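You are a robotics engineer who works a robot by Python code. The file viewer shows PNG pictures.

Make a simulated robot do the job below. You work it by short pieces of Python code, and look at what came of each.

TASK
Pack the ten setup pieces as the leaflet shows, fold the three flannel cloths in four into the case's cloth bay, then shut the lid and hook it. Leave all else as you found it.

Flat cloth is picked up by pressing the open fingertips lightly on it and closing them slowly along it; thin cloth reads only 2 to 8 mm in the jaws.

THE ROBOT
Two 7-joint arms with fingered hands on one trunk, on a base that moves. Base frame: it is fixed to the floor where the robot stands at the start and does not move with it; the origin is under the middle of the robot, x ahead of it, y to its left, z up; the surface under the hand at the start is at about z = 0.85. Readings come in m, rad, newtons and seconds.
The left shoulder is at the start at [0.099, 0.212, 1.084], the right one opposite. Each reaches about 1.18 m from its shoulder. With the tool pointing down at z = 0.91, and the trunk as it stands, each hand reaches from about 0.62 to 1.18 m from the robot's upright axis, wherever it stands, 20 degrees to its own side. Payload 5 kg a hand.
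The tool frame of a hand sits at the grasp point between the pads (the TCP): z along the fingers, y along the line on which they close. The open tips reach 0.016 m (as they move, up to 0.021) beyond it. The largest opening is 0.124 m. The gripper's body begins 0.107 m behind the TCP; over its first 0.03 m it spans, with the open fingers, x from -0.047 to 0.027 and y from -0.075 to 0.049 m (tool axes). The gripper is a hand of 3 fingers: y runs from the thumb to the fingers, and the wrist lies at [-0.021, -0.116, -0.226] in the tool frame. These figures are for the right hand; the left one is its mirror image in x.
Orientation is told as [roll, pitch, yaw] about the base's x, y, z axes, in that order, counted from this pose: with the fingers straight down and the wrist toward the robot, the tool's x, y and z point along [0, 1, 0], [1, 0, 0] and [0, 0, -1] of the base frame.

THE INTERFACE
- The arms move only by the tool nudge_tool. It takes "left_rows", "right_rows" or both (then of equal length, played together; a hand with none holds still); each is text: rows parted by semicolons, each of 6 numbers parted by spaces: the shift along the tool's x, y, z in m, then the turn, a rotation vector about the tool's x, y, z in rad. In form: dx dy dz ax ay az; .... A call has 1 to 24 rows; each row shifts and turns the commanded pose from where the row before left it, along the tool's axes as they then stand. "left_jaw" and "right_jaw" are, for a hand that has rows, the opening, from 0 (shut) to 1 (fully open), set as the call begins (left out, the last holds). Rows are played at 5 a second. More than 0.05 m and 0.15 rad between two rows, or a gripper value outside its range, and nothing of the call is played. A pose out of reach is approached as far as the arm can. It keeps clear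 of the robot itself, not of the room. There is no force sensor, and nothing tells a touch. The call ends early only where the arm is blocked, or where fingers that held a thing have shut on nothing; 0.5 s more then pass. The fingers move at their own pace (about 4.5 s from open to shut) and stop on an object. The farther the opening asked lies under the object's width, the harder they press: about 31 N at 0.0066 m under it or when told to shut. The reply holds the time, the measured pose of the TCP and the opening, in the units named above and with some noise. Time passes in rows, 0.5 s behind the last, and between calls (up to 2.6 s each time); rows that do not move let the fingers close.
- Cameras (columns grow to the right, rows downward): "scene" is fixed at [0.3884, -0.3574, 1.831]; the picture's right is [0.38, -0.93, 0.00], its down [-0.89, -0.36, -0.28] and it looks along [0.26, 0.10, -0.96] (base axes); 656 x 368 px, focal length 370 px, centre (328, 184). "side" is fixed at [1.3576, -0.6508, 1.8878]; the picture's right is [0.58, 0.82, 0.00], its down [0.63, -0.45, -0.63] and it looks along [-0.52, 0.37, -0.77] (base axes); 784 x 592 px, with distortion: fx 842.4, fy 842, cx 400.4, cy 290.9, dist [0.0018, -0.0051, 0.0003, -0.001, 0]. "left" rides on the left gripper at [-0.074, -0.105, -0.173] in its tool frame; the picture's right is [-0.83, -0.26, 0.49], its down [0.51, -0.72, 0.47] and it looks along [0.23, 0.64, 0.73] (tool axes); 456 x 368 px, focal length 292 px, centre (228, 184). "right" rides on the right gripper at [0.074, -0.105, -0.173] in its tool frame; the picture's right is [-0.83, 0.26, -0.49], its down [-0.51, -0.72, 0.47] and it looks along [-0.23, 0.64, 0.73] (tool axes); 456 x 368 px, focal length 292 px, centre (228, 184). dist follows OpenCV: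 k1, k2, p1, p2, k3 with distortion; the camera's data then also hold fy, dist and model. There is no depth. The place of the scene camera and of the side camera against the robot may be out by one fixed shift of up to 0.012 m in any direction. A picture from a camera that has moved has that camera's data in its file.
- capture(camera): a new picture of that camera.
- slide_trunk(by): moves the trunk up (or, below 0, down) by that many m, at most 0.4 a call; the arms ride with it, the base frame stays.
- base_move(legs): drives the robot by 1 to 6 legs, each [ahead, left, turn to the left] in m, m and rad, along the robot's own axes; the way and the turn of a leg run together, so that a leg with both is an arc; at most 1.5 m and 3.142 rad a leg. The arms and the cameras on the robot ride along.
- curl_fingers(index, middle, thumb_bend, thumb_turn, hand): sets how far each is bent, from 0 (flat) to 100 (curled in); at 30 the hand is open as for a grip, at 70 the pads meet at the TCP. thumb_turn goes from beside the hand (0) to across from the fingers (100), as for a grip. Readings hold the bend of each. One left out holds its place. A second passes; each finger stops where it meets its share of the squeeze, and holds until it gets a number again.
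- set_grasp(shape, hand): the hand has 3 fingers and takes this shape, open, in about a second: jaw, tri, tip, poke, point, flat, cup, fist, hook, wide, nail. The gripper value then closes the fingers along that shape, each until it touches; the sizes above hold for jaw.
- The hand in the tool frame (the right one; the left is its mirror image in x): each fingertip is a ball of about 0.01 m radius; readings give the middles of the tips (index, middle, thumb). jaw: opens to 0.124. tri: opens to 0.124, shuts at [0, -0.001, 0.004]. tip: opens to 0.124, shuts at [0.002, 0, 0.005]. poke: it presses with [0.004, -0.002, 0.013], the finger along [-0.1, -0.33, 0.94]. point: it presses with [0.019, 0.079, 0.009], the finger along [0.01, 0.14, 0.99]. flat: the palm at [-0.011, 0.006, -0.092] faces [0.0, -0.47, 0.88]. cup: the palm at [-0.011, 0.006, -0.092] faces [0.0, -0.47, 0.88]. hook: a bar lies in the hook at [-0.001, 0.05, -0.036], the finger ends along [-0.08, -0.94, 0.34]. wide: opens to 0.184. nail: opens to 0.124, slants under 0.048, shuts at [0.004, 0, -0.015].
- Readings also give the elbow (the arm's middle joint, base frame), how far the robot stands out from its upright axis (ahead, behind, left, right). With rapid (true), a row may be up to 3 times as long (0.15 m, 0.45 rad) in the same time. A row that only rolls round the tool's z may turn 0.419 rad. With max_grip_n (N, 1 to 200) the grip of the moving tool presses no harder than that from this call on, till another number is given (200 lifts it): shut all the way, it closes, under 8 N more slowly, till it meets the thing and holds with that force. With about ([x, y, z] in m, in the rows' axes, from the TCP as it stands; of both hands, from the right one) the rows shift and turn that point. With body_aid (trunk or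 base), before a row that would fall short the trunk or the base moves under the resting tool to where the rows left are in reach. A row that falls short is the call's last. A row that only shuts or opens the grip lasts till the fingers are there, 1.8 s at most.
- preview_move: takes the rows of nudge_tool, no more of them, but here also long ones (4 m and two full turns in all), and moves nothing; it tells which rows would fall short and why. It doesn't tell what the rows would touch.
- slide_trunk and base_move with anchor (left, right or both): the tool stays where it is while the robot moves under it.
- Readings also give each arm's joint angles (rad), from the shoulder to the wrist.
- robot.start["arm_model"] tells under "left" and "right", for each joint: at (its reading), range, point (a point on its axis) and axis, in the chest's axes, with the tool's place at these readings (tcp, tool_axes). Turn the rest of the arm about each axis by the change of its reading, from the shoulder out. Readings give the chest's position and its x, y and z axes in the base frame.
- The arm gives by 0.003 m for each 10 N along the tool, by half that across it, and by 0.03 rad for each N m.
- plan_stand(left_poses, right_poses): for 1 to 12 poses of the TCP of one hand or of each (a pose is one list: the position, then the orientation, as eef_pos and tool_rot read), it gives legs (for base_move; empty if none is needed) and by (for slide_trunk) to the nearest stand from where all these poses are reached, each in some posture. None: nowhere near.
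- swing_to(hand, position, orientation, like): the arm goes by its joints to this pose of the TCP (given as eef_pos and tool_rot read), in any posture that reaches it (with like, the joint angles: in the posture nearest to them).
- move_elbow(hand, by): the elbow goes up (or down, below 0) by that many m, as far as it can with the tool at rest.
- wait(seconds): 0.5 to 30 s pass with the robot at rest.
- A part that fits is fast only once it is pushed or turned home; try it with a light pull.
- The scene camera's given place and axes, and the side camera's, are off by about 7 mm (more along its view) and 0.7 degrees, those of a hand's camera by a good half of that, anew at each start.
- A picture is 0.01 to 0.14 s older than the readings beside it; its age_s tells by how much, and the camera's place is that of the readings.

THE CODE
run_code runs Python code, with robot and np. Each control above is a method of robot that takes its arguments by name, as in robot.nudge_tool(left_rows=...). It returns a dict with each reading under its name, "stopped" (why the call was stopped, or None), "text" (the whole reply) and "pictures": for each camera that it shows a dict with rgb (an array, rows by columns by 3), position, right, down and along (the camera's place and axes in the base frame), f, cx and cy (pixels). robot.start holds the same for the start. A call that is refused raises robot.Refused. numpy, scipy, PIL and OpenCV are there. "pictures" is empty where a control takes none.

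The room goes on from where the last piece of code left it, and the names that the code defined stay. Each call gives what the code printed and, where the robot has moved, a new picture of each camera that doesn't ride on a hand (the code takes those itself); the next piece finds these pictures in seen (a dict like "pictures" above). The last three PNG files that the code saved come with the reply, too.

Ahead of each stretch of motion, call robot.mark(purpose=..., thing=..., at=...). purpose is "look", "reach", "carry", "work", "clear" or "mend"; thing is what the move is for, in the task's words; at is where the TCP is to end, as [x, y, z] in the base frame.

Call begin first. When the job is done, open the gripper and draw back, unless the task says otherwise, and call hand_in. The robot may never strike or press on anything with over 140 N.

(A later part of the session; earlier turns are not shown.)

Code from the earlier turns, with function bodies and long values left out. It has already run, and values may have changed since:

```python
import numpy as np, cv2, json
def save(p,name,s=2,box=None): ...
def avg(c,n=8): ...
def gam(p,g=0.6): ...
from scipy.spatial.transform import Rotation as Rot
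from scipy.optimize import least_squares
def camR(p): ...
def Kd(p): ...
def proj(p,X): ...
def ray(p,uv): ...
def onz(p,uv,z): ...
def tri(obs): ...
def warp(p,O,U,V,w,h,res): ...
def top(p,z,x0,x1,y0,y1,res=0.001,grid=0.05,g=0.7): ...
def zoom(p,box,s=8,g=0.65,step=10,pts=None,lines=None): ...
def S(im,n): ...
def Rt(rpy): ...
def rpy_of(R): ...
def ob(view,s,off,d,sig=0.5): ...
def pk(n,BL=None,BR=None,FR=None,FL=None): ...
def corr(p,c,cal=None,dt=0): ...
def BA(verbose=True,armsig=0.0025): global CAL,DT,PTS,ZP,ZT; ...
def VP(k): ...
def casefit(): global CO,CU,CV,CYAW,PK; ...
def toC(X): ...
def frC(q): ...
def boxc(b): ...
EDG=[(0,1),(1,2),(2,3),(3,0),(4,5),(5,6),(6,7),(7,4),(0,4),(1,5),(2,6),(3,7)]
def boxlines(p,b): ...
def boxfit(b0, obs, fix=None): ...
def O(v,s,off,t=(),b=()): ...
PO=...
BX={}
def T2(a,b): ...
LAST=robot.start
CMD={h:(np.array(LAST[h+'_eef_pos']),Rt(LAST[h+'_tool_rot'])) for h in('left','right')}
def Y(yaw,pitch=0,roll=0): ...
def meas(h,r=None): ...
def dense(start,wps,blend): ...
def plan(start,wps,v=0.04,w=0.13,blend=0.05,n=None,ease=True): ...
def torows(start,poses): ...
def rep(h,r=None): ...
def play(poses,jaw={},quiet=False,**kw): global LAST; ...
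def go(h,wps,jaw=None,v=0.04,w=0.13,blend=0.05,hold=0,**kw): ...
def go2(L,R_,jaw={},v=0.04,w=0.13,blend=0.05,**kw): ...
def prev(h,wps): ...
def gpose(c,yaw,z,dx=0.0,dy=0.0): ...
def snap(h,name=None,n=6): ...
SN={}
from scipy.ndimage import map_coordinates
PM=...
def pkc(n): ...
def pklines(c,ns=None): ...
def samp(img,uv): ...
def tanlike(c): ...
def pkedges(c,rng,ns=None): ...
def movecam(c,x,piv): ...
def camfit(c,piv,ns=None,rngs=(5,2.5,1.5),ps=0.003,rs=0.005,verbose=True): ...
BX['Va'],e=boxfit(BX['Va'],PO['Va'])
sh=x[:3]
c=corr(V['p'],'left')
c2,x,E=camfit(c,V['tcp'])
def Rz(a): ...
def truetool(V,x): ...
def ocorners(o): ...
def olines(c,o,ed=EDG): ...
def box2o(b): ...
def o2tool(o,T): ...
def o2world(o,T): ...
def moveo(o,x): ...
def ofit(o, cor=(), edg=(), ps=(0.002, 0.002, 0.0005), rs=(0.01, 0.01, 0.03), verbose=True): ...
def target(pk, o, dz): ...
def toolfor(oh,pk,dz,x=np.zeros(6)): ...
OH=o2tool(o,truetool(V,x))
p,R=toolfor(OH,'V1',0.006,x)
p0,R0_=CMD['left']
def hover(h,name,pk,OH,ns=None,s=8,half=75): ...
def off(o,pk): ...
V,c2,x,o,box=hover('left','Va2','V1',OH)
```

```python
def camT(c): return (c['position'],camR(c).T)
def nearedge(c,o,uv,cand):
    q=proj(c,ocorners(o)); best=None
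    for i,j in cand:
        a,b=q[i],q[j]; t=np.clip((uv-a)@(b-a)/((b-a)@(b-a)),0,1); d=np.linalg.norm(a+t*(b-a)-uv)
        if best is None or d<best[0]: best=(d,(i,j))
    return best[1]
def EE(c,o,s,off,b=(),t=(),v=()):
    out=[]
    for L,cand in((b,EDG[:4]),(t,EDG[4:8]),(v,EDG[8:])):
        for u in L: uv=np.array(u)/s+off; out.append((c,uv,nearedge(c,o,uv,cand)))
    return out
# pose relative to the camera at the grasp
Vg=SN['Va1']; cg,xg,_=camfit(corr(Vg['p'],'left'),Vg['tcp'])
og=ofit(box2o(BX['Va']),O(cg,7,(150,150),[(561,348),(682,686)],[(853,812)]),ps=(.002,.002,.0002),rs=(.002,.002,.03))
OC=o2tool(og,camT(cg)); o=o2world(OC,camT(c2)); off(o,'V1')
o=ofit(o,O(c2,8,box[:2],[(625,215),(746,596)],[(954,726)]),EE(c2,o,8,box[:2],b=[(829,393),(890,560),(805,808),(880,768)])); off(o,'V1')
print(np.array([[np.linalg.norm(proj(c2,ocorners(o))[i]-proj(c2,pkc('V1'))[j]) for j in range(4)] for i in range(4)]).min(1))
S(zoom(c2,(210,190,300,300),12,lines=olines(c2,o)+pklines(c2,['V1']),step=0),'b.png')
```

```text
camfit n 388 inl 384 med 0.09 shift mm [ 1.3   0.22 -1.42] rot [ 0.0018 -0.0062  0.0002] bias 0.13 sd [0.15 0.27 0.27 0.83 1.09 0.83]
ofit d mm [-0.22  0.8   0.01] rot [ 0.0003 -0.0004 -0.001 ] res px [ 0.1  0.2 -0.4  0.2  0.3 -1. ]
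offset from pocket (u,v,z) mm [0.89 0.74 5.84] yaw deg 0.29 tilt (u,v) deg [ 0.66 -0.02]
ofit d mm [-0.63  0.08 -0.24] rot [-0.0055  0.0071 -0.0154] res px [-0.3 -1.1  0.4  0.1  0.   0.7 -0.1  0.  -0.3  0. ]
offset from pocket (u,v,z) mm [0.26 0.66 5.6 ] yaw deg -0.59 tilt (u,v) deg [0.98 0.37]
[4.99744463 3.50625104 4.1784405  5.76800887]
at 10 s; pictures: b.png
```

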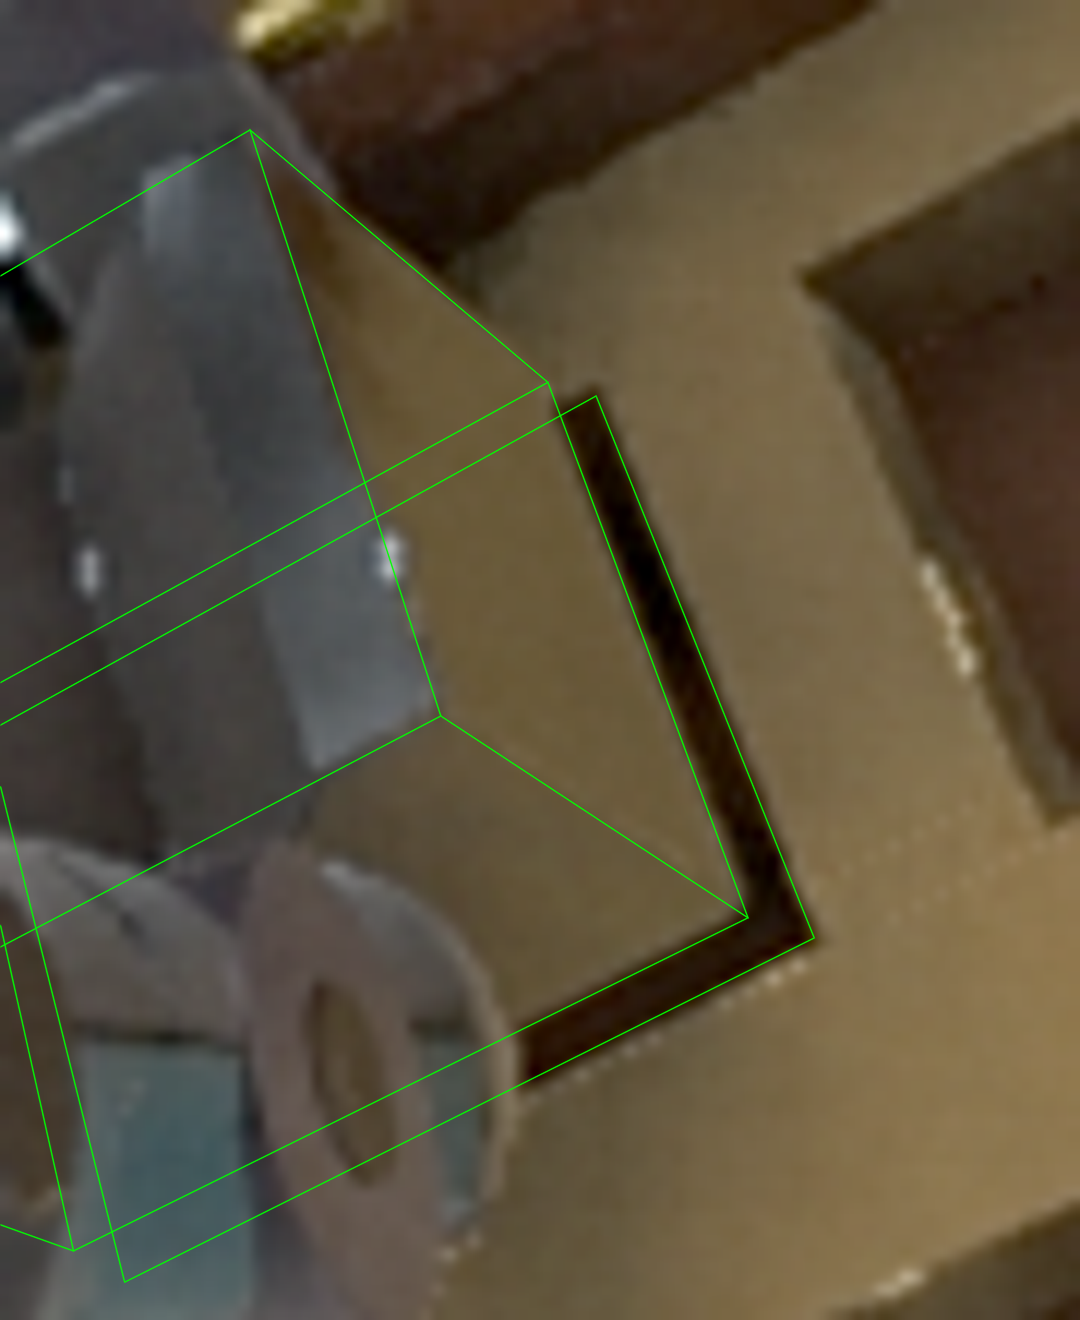

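```python
def corrected(h,o,pk,dz,k=1.0,duv=(0,0),round_=False):
    # commanded pose that puts object o upright and centred in pk with its bottom dz over the pocket's top
    if round_:
        z=o[1][:,2]; ax=np.cross(z,[0,0,1]); D=Rot.from_rotvec(ax*k).as_matrix()
    else:
        Ds=[Rz(CYAW+j*np.pi/2)@o[1].T for j in range(4)]; rv=min((Rot.from_matrix(D).as_rotvec() for D in Ds),key=np.linalg.norm); D=Rot.from_rotvec(rv*k).as_matrix()
    t=target(pk,None,dz)+duv[0]*CU+duv[1]*CV; p,R=CMD[h]
    return t+D@(p-o[0]),D@R
def lower(h,o,pk,depth,dz0=0.002,step=0.004,**kw):
    p,R=corrected(h,o,pk,dz0,**kw); n=int(np.ceil((depth+dz0)/step))
    return play({h:[(p,R),(p-[0,0,0.001],R)]+[(p-[0,0,0.001+(depth+dz0-0.001)*(i+1)/n],R) for i in range(n)]})
OC=o2tool(o,camT(c2))
def look(h,name,pk,OC,ns=None,s=8,half=65,raw=True,dz=0.015):
    V=snap(h,name); c=corr(V['p'],h); c2,x,E=camfit(c,V['tcp'],ns)
    o=o2world(OC,camT(c2)); q=proj(c2,o[0]+[0,0,dz])[0]
    box=(int(q[0]-half+10),int(q[1]-half),int(q[0]+half+10),int(q[1]+half)) if h=='left' else (int(q[0]-half-10),int(q[1]-half),int(q[0]+half-10),int(q[1]+half)); print('box',box)
    if raw: S(zoom(c2,box,s),'a.png')
    S(zoom(c2,box,s,lines=olines(c2,o)+pklines(c2,[pk]),step=0),'b.png')
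    off(o,pk); return V,c2,x,o,box
lower('left',o,'V1',0.011,k=0.6,duv=(-0.0002,0))
V,c2,x,o,box=look('left','Va3','V1',OC,raw=False)
```

```text
left pos [0.9474 0.004  0.8996] rpy [0.014, -0.017, -0.241] err mm [-0.3  0.3  6.1] rot err [ 0.002 -0.015 -0.001] gap 0.0318 tips [[-0.0081, 0.026, 0.0057], [0.0162, 0.0273, 0.0041], [-0.0001, -0.0273, 0.003]] q [2.044, 0.41, -1.225, 1.381, 0.944, -1.3, 0.682] elb [0.5481, 0.3709, 1.023]
camfit n 437 inl 426 med 0.16 shift mm [ 0.42 -0.51 -0.12] rot [0.0043 0.0023 0.0012] bias 0.71 sd [0.06 0.04 0.13 1.11 2.35 0.47]
box (171, 186, 301, 316)
offset from pocket (u,v,z) mm [-1.32 -0.17 -3.36] yaw deg -0.47 tilt (u,v) deg [-0.6  -0.17]
at 12 s; pictures: scene, side, b.png
```

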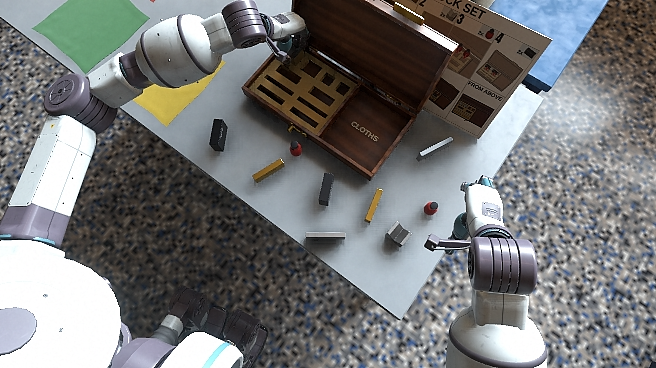

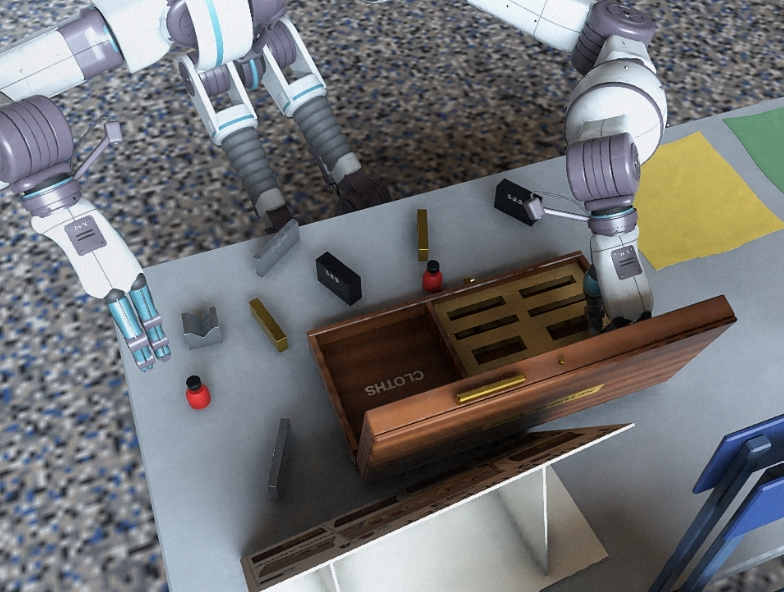

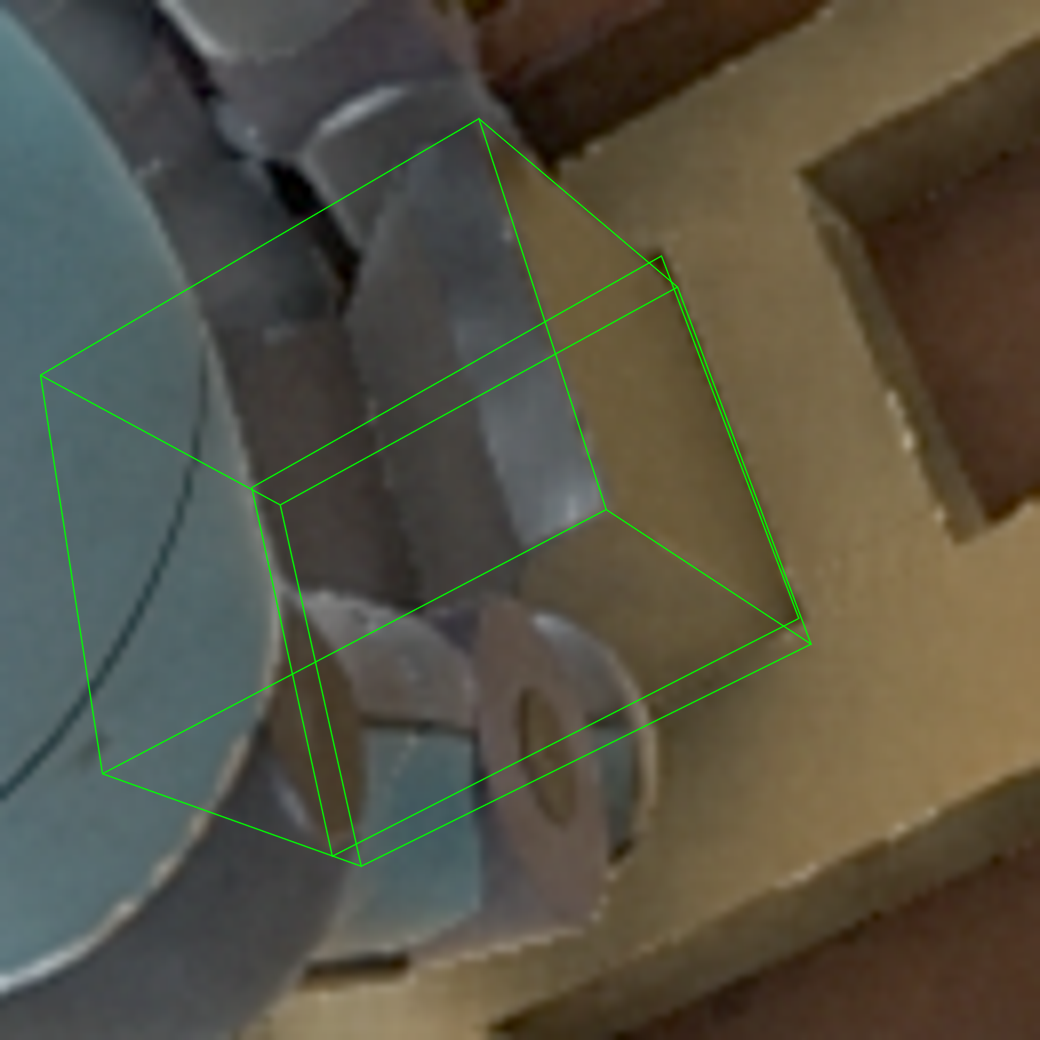

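```python
print(LAST['left_bend'])
p,R=CMD['left']; play({'left':[(p+[0,0,0.005],R)]})
tb=LAST['left_bend'][2]
LAST=robot.curl_fingers(thumb_bend=tb-7,hand='left'); print(LAST['left_bend']); rep('left')
V=snap('left','Va4'); c2,x,E=camfit(corr(V['p'],'left'),V['tcp'])
def seated(pk,dims,dz=-0.018): return (target(pk,None,dz),Rz(CYAW+np.pi/2),dims)
S(zoom(c2,(170,170,310,320),7,lines=olines(c2,seated('V1',OC[2]))+pklines(c2,['V1']),step=0),'b.png')
```

```text
[59.0, 59.0, 59.0, 100.0]
left pos [0.9476 0.0042 0.9001] rpy [0.013, -0.012, -0.243] err mm [-0.1  0.5  1.6] rot err [ 0.002 -0.01  -0.003] gap 0.0318 tips [[-0.0081, 0.026, 0.0057], [0.016, 0.0262, 0.0043], [0.0015, -0.0284, 0.0027]] q [2.051, 0.412, -1.236, 1.379, 0.956, -1.295, 0.682] elb [0.5481, 0.3719, 1.0268]
[59.0, 59.0, 54.0, 100.0]
left pos [0.9479 0.0039 0.9009] rpy [0.012, -0.007, -0.239] err mm [0.2 0.2 2.4] rot err [ 0.002 -0.005  0.001] gap 0.0513 tips [[-0.008, 0.0268, 0.0047], [0.016, 0.0262, 0.0043], [0.0019, -0.0392, 0.0028]] q [2.053, 0.408, -1.236, 1.372, 0.962, -1.3, 0.681] elb [0.5481, 0.3711, 1.0278]
camfit n 418 inl 407 med 0.14 shift mm [ 0.21 -0.47 -0.87] rot [0.0042 0.0027 0.0009] bias 0.66 sd [0.06 0.04 0.14 1.15 2.44 0.46]
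at 13 s; pictures: scene, side, b.png
```

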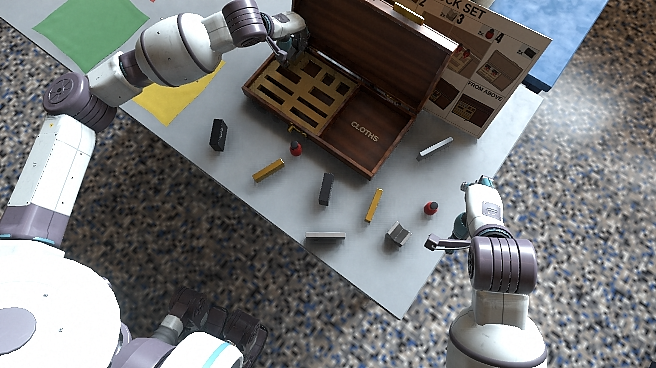

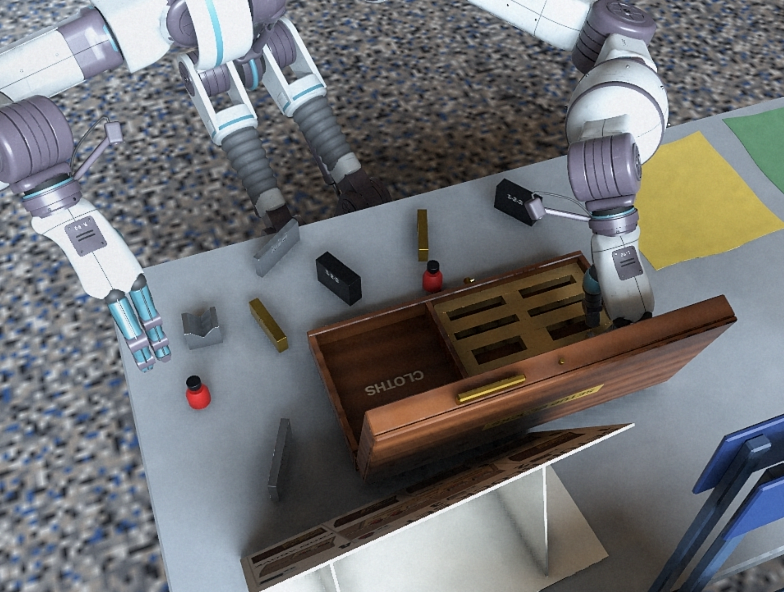

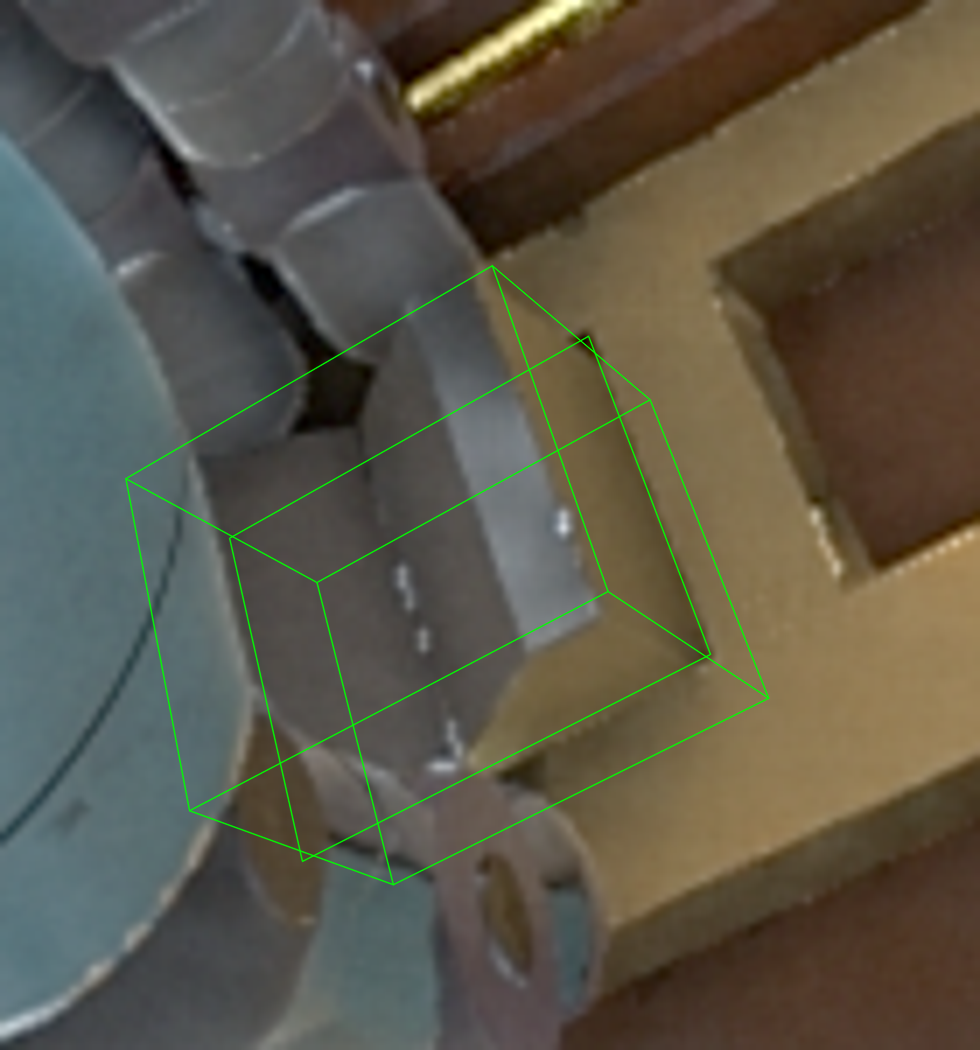

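```python
V0=SN['Va0']; c0,_,_=camfit(corr(V0['p'],'left'),V0['tcp'],verbose=False)
b=BX['Va']; n_=np.array([-np.sin(b[2]),np.cos(b[2]),0]); v_=ray(c0,np.array([622,930])/8+(180,170))[0]
X=c0['position']+v_*((np.array([b[0],b[1],0])+n_*b[4]/2-c0['position'])@n_)/(v_@n_); print('V vertex height',X[2]-ZT)
def gpose(c,yaw,z,dx=0.0,dy=0.0,pitch=0.0,tipz=0.0045):
    # z: height of the middle between the ball centres
    R=Y(yaw,pitch); return np.array([c[0],c[1],z])-R@[dx,dy,tipz],R
pr,Rr=gpose(BX['Vb'],BX['Vb'][2],ZT+0.0265,-0.005,pitch=-0.17)
print(prev('right',[(pr+[0,0,0.05],Rr),(pr,Rr)]))
pl,Rl=CMD['left']
robot.mark(purpose='clear',thing='left V-block',at=[0.66,0.17,1.0])
play({'left':plan(CMD['left'],[(pl+[0,0,0.035]-0.002*CU,Rl)],v=0.015)})
robot.mark(purpose='reach',thing='right V-block',at=[float(a) for a in pr])
go2([(pl+[-0.02,0.005,0.08],Rl),((0.66,0.17,1.0),Y(-1.27))],[(pr+[0,0,0.09],Rr),(pr+[0,0,0.045],Rr)],jaw={'left':0.055,'right':0.066})
V=snap('right','Vb0'); c=corr(V['p'],'right')
S(zoom(c,(0,0,456,368),3,lines=sum([boxlines(c,BX[k]) for k in('Vb','Rb','Kb','Pb')],[]),step=20,pts=proj(c,V['tcp']+V['tips']@V['R'].T)),'a.png')
cs=corr(avg('scene'),'scene')
S(zoom(cs,(270,30,350,100),10,lines=olines(cs,seated('V1',OC[2]),EDG[4:8])+pklines(cs),step=0),'b.png')
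```

```text
V vertex height 0.02131490906149569
every row is in reach
right fingertips at the last pose, as now bent (base frame): [[0.642, -0.464, 0.886], [0.635, -0.488, 0.885], [0.506, -0.426, 0.864]]
left pos [0.9459 0.0039 0.9341] rpy [0.011, -0.002, -0.241] err mm [ 0.2 -0.3  0.6] rot err [ 0.002 -0.    -0.001] gap 0.0501 tips [[-0.0074, 0.0262, 0.0045], [0.0157, 0.0267, 0.0041], [0.0021, -0.0381, 0.003]] q [2.084, 0.401, -1.211, 1.365, 0.986, -1.344, 0.663] elb [0.551, 0.367, 1.0431]
left pos [0.6605 0.1693 1.0002] rpy [0.009, 0.002, -1.267] err mm [ 0.5 -0.7  0.2] rot err [ 0.005 -0.008  0.003] gap 0.0534 tips [[-0.0091, 0.0369, 0.0051], [0.0161, 0.0372, 0.0041], [0.0004, -0.0383, 0.0034]] q [1.962, 0.976, -0.939, 1.974, 1.789, -1.396, -0.279] elb [0.3891, 0.591, 1.033]
right pos [ 0.5721 -0.4487  0.9223] rpy [0.004, -0.169, -0.333] err mm [-0.5  0.1 -0.7] rot err [ 0.004 -0.     0.003] gap 0.0669 tips [[0.0086, 0.0431, 0.0044], [-0.0142, 0.0425, 0.0049], [0.0002, -0.0441, 0.0045]] q [0.45, 1.241, 0.483, 2.44, 0.871, -1.552, 0.941] elb [0.1051, -0.6701, 0.9398]
at 18 s; pictures: scene, side, a.png, b.png
```

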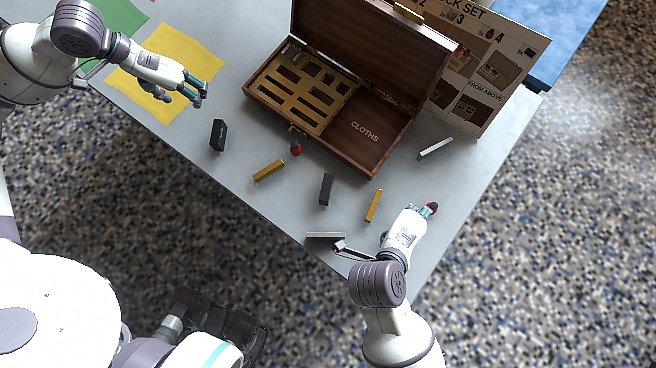

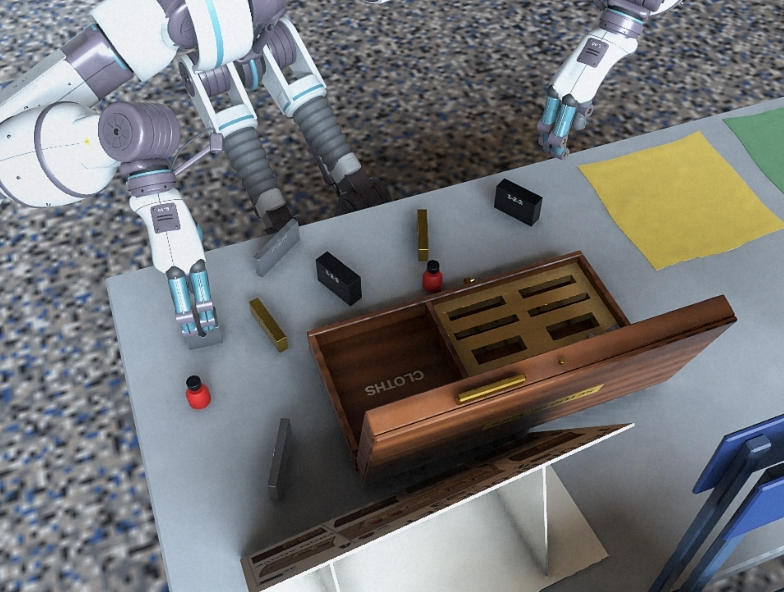

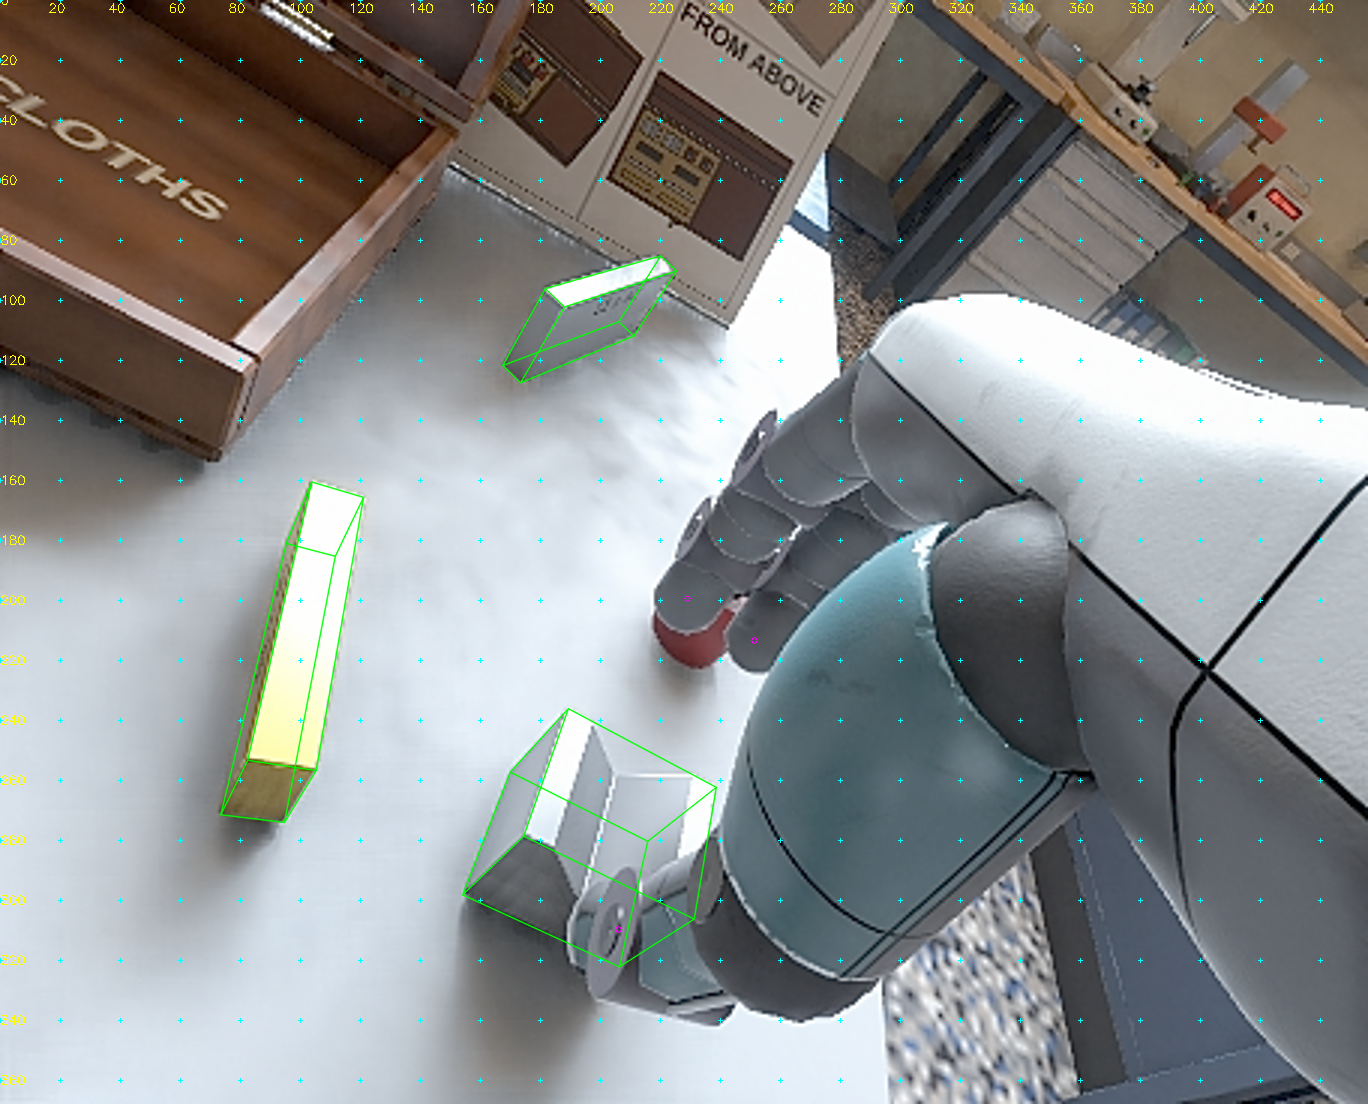

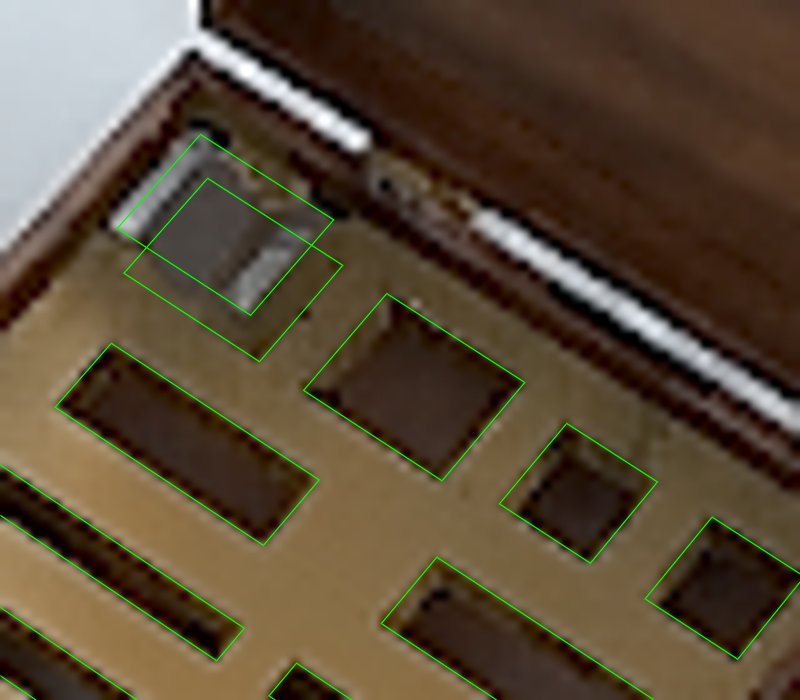

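```python
pr,Rr=gpose(BX['Vb'],BX['Vb'][2],ZT+0.0255,-0.005,pitch=-0.17)
go('right',[(pr,Rr)],v=0.02,quiet=True)
play({'right':[CMD['right']]*2},{'right':0.0})
V=snap('right','Vb1'); c=corr(V['p'],'right')
S(zoom(c,(140,170,280,320),8,lines=boxlines(c,BX['Vb'])),'a.png')
S(zoom(c,(140,170,280,320),8,step=0),'b.png')
```

```text
right pos [ 0.572  -0.4482  0.8767] rpy [0.004, -0.166, -0.333] err mm [-0.6  0.6 -0.3] rot err [0.005 0.002 0.003] gap 0.0309 tips [[0.0095, 0.0237, 0.0052], [-0.0159, 0.0257, 0.0056], [0.0006, -0.0307, 0.0032]] q [0.389, 1.175, 0.445, 2.443, 0.77, -1.506, 0.923] elb [0.0899, -0.6591, 0.91]
at 21 s; pictures: scene, side, a.png, b.png
```

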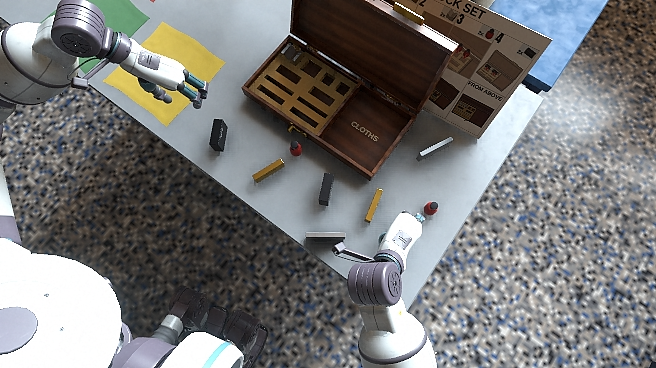

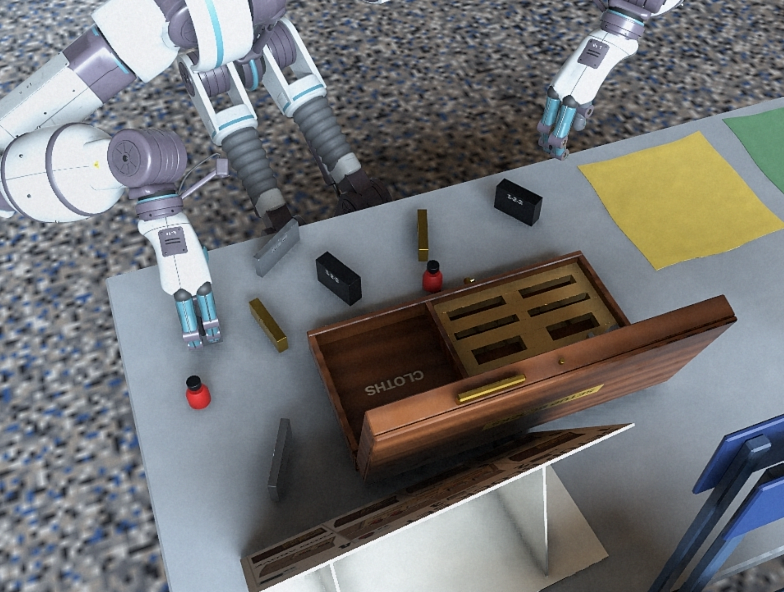

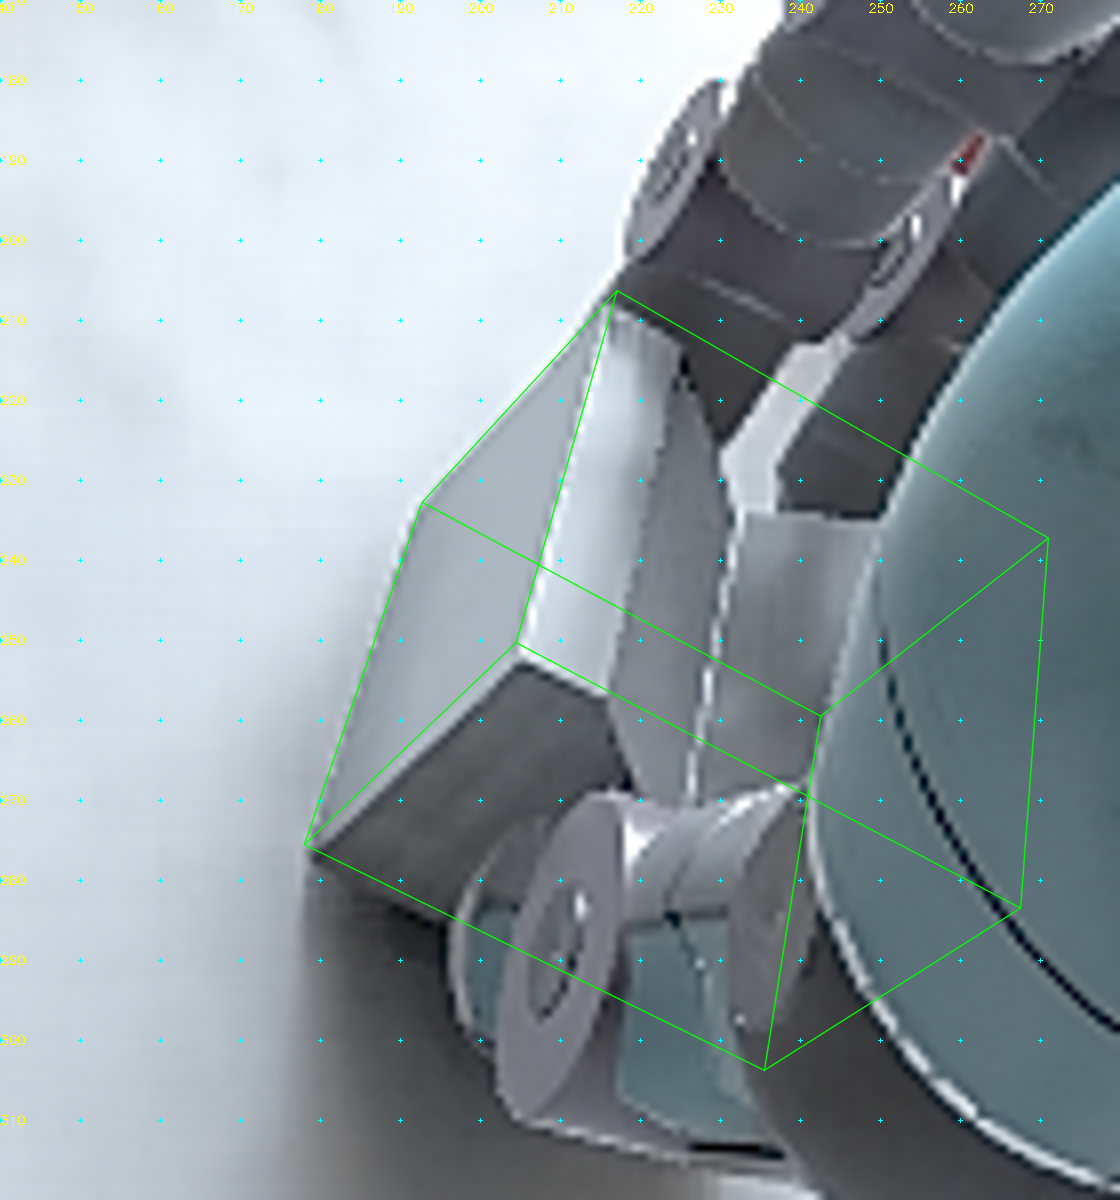

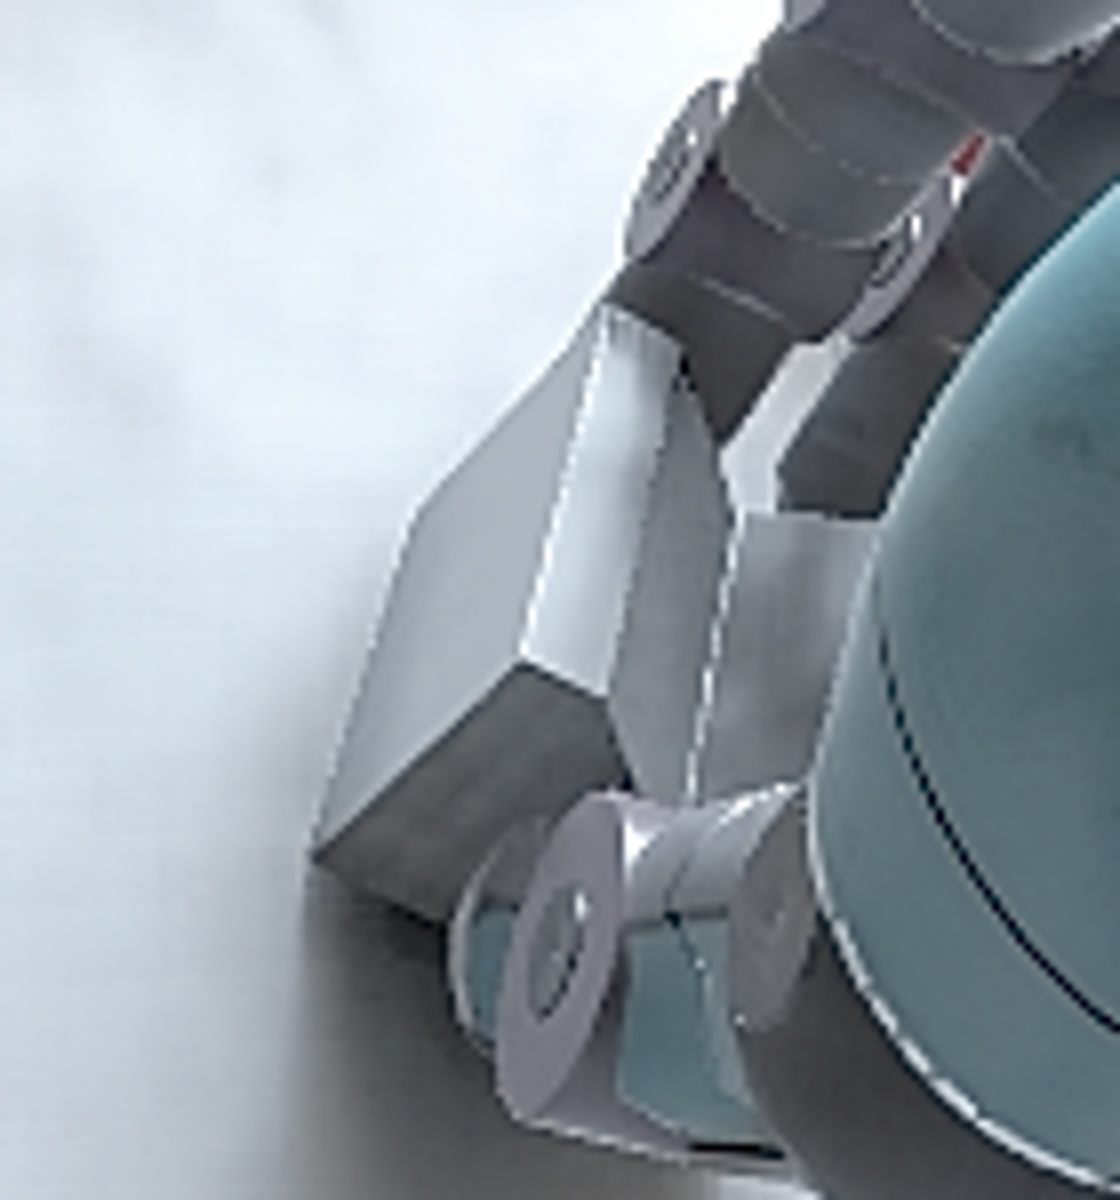

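```python
for k,(u,v,a,b) in list(PM.items()): PM[k]=(u,v,a+0.0012,b+0.0012)
b=BX['Vb'].copy(); b[3:6]=(0.0385,0.0493,0.0398)
o=ofit(box2o(b),O(c,8,(140,170),[(607,303),(521,658)],[(411,516),(309,857)]),EE(c,box2o(b),8,(140,170),b=[(440,924)],t=[(607,698),(683,346)]),ps=(.002,.002,.0007),rs=(.005,.005,.03))
OC=o2tool(o,camT(c))
def hoverpose(h,o,pk,dz=0.006,sh=(0,0,0),**kw):
    p,R=corrected(h,o,pk,dz,**kw); return p-np.array(sh),R
def corrected(h,o,pk,dz,k=1.0,duv=(0,0),round_=False,yaw=None):
    p,R=CMD[h]
    if round_:
        D=Rot.from_rotvec(np.cross(o[1][:,2],[0,0,1])*k).as_matrix()
        if yaw is not None: D=Rz(yaw-rpy_of(R)[2])@D
    else:
        Ds=[Rz(CYAW+j*np.pi/2)@o[1].T for j in range(4)]
        D=min(Ds,key=lambda D:Rot.from_matrix(D@R@Y(CYAW if yaw is None else yaw).T).magnitude())
        D=Rot.from_rotvec(Rot.from_matrix(D).as_rotvec()*k).as_matrix()
    t=target(pk,None,dz)+duv[0]*CU+duv[1]*CV
    return t+D@(p-o[0]),D@R
def carry(h,o,pk,thing,zc=0.07,dz=0.007,via=[],**kw):
    p,R=corrected(h,o,pk,dz,**kw); p0,R0_=CMD[h]; print('to',p.round(4),rpy_of(R).round(3))
    zb=p0[2]-o[0][2]+ZT+zc+0.02
    wps=[(np.r_[p0[:2],zb],R0_)]+via+[(np.r_[p[:2],zb],R),(p,R)]
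    t=prev(h,wps)
    if not t.startswith('every'): print(t); return False
    robot.mark(purpose='carry',thing=thing,at=[float(p[0]),float(p[1]),float(p[2]-0.018)])
    return go(h,wps,v=0.04,blend=0.035)
if carry('right',o,'V2','right V-block'):
    V,c2,x,o,box=look('right','Vb2','V2',OC)
```

```text
ofit d mm [-1.39  0.92  0.93] rot [-0.0005 -0.0028  0.0339] res px [-0.   0.5  0.1 -0.3 -0.1  0.4 -0.1 -0.1 -0.9 -0.  -0.3]
to [ 0.9356 -0.052   0.9106] [-0.    -0.167 -0.283]
STOPPED stopped in row 11 (right hand): the arm was blocked; the commanded pose is now the measured one
right pos [ 0.7513 -0.2554  0.9656] rpy [0.0, -0.164, -0.318] err mm [-184.3 -203.4   55. ] rot err [ 0.001  0.003 -0.035] gap 0.0294 tips [[0.0095, 0.0237, 0.0052], [-0.0159, 0.0252, 0.0052], [-0.0007, -0.0301, 0.0036]] q [1.662, 0.826, -0.686, 2.133, 0.635, -1.869, 1.054] elb [0.4057, -0.5481, 0.9309]
at 25 s; pictures: scene, side
```

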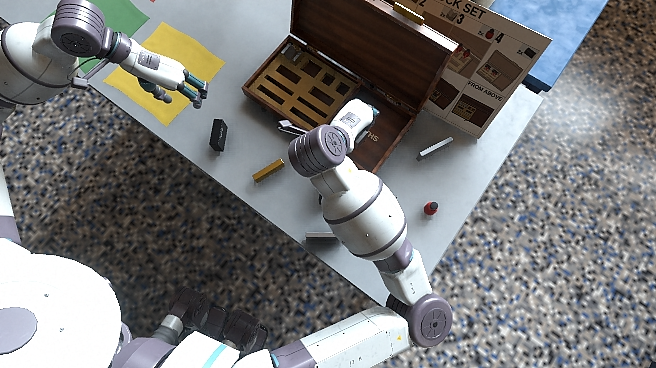

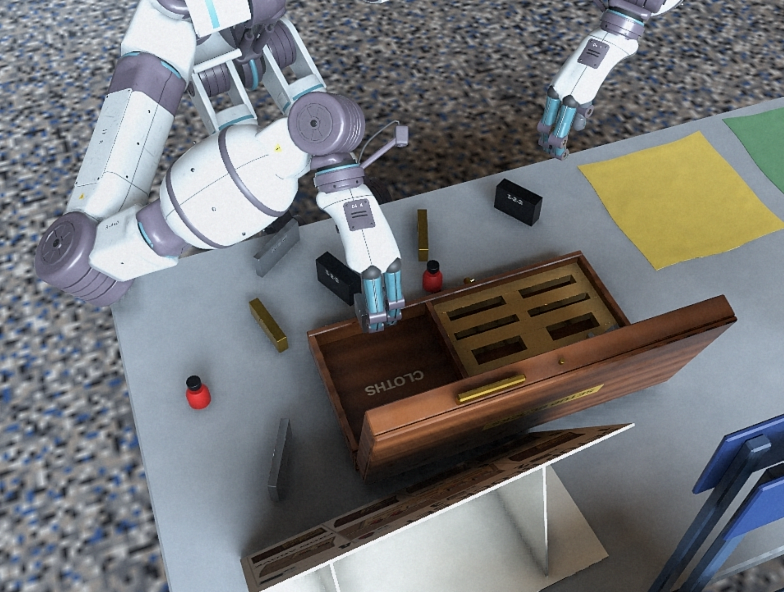

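```python
cd=corr(avg('side'),'side'); cs=corr(avg('scene'),'scene')
_=camfit(cd,frC([0,0.1,ZP]),['R1','R2','P1','P2','K1','K2'],ps=0.003,rs=0.0001)
S(zoom(cd,(20,160,620,520),2.4,lines=sum([boxlines(cd,BX[k]) for k in BX if k[0]!='V'],[])+pklines(cd,['R1','R2']),step=0),'a.png')
robot.mark(purpose='mend',thing='right elbow clear of the table',at=[float(a) for a in CMD['right'][0]])
LAST=robot.slide_trunk(by=0.12,anchor='both'); print(LAST['text'])
```

```text
camfit n 322 inl 321 med 0.06 shift mm [ 0.62 -0.71  1.1 ] rot [-0.  0. -0.] bias -0.12 sd [0.5  0.57 0.95 0.1  0.1  0.1 ]
time: 27.9
left_eef_pos: [0.661, 0.1691, 0.9983]
left_tool_rot: [0.002, 0.0, -1.267]
left_finger_gap: 0.0534
left_shape: jaw
left_bend: [52.0, 53.0, 54.0, 100.0]
left_fingertips: [[-0.0091, 0.0369, 0.0051], [0.0161, 0.0372, 0.0041], [0.0004, -0.0383, 0.0034]]
left_joint angles: [1.726, 1.0, -1.044, 1.963, 1.695, -1.234, -0.379]
left_elbow: [0.3509, 0.5981, 1.1119]
right_eef_pos: [0.7516, -0.2554, 0.9651]
right_tool_rot: [0.0, -0.164, -0.318]
right_finger_gap: 0.0291
right_shape: jaw
right_bend: [61.0, 60.0, 58.0, 100.0]
right_fingertips: [[0.0095, 0.0237, 0.0052], [-0.0151, 0.025, 0.0054], [-0.0007, -0.0301, 0.0036]]
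right_joint angles: [1.41, 0.859, -0.785, 2.098, 0.506, -1.676, 1.119]
right_elbow: [0.3521, -0.557, 1.0071]
trunk travel left (down, up): [-0.392, 0.171]
robot x, y, heading: [0.0043, 0.0016, 0.0]
stands out: [0.82, 0.27, 0.69, 0.65]
chest position: [0.0631, -0.0004, 1.2078]
chest axes: [[0.8643, 0.0001, -0.5029], [0.0, 1.0, 0.0002], [0.5029, -0.0002, 0.8643]]
at 28 s; pictures: scene, side, a.png
```

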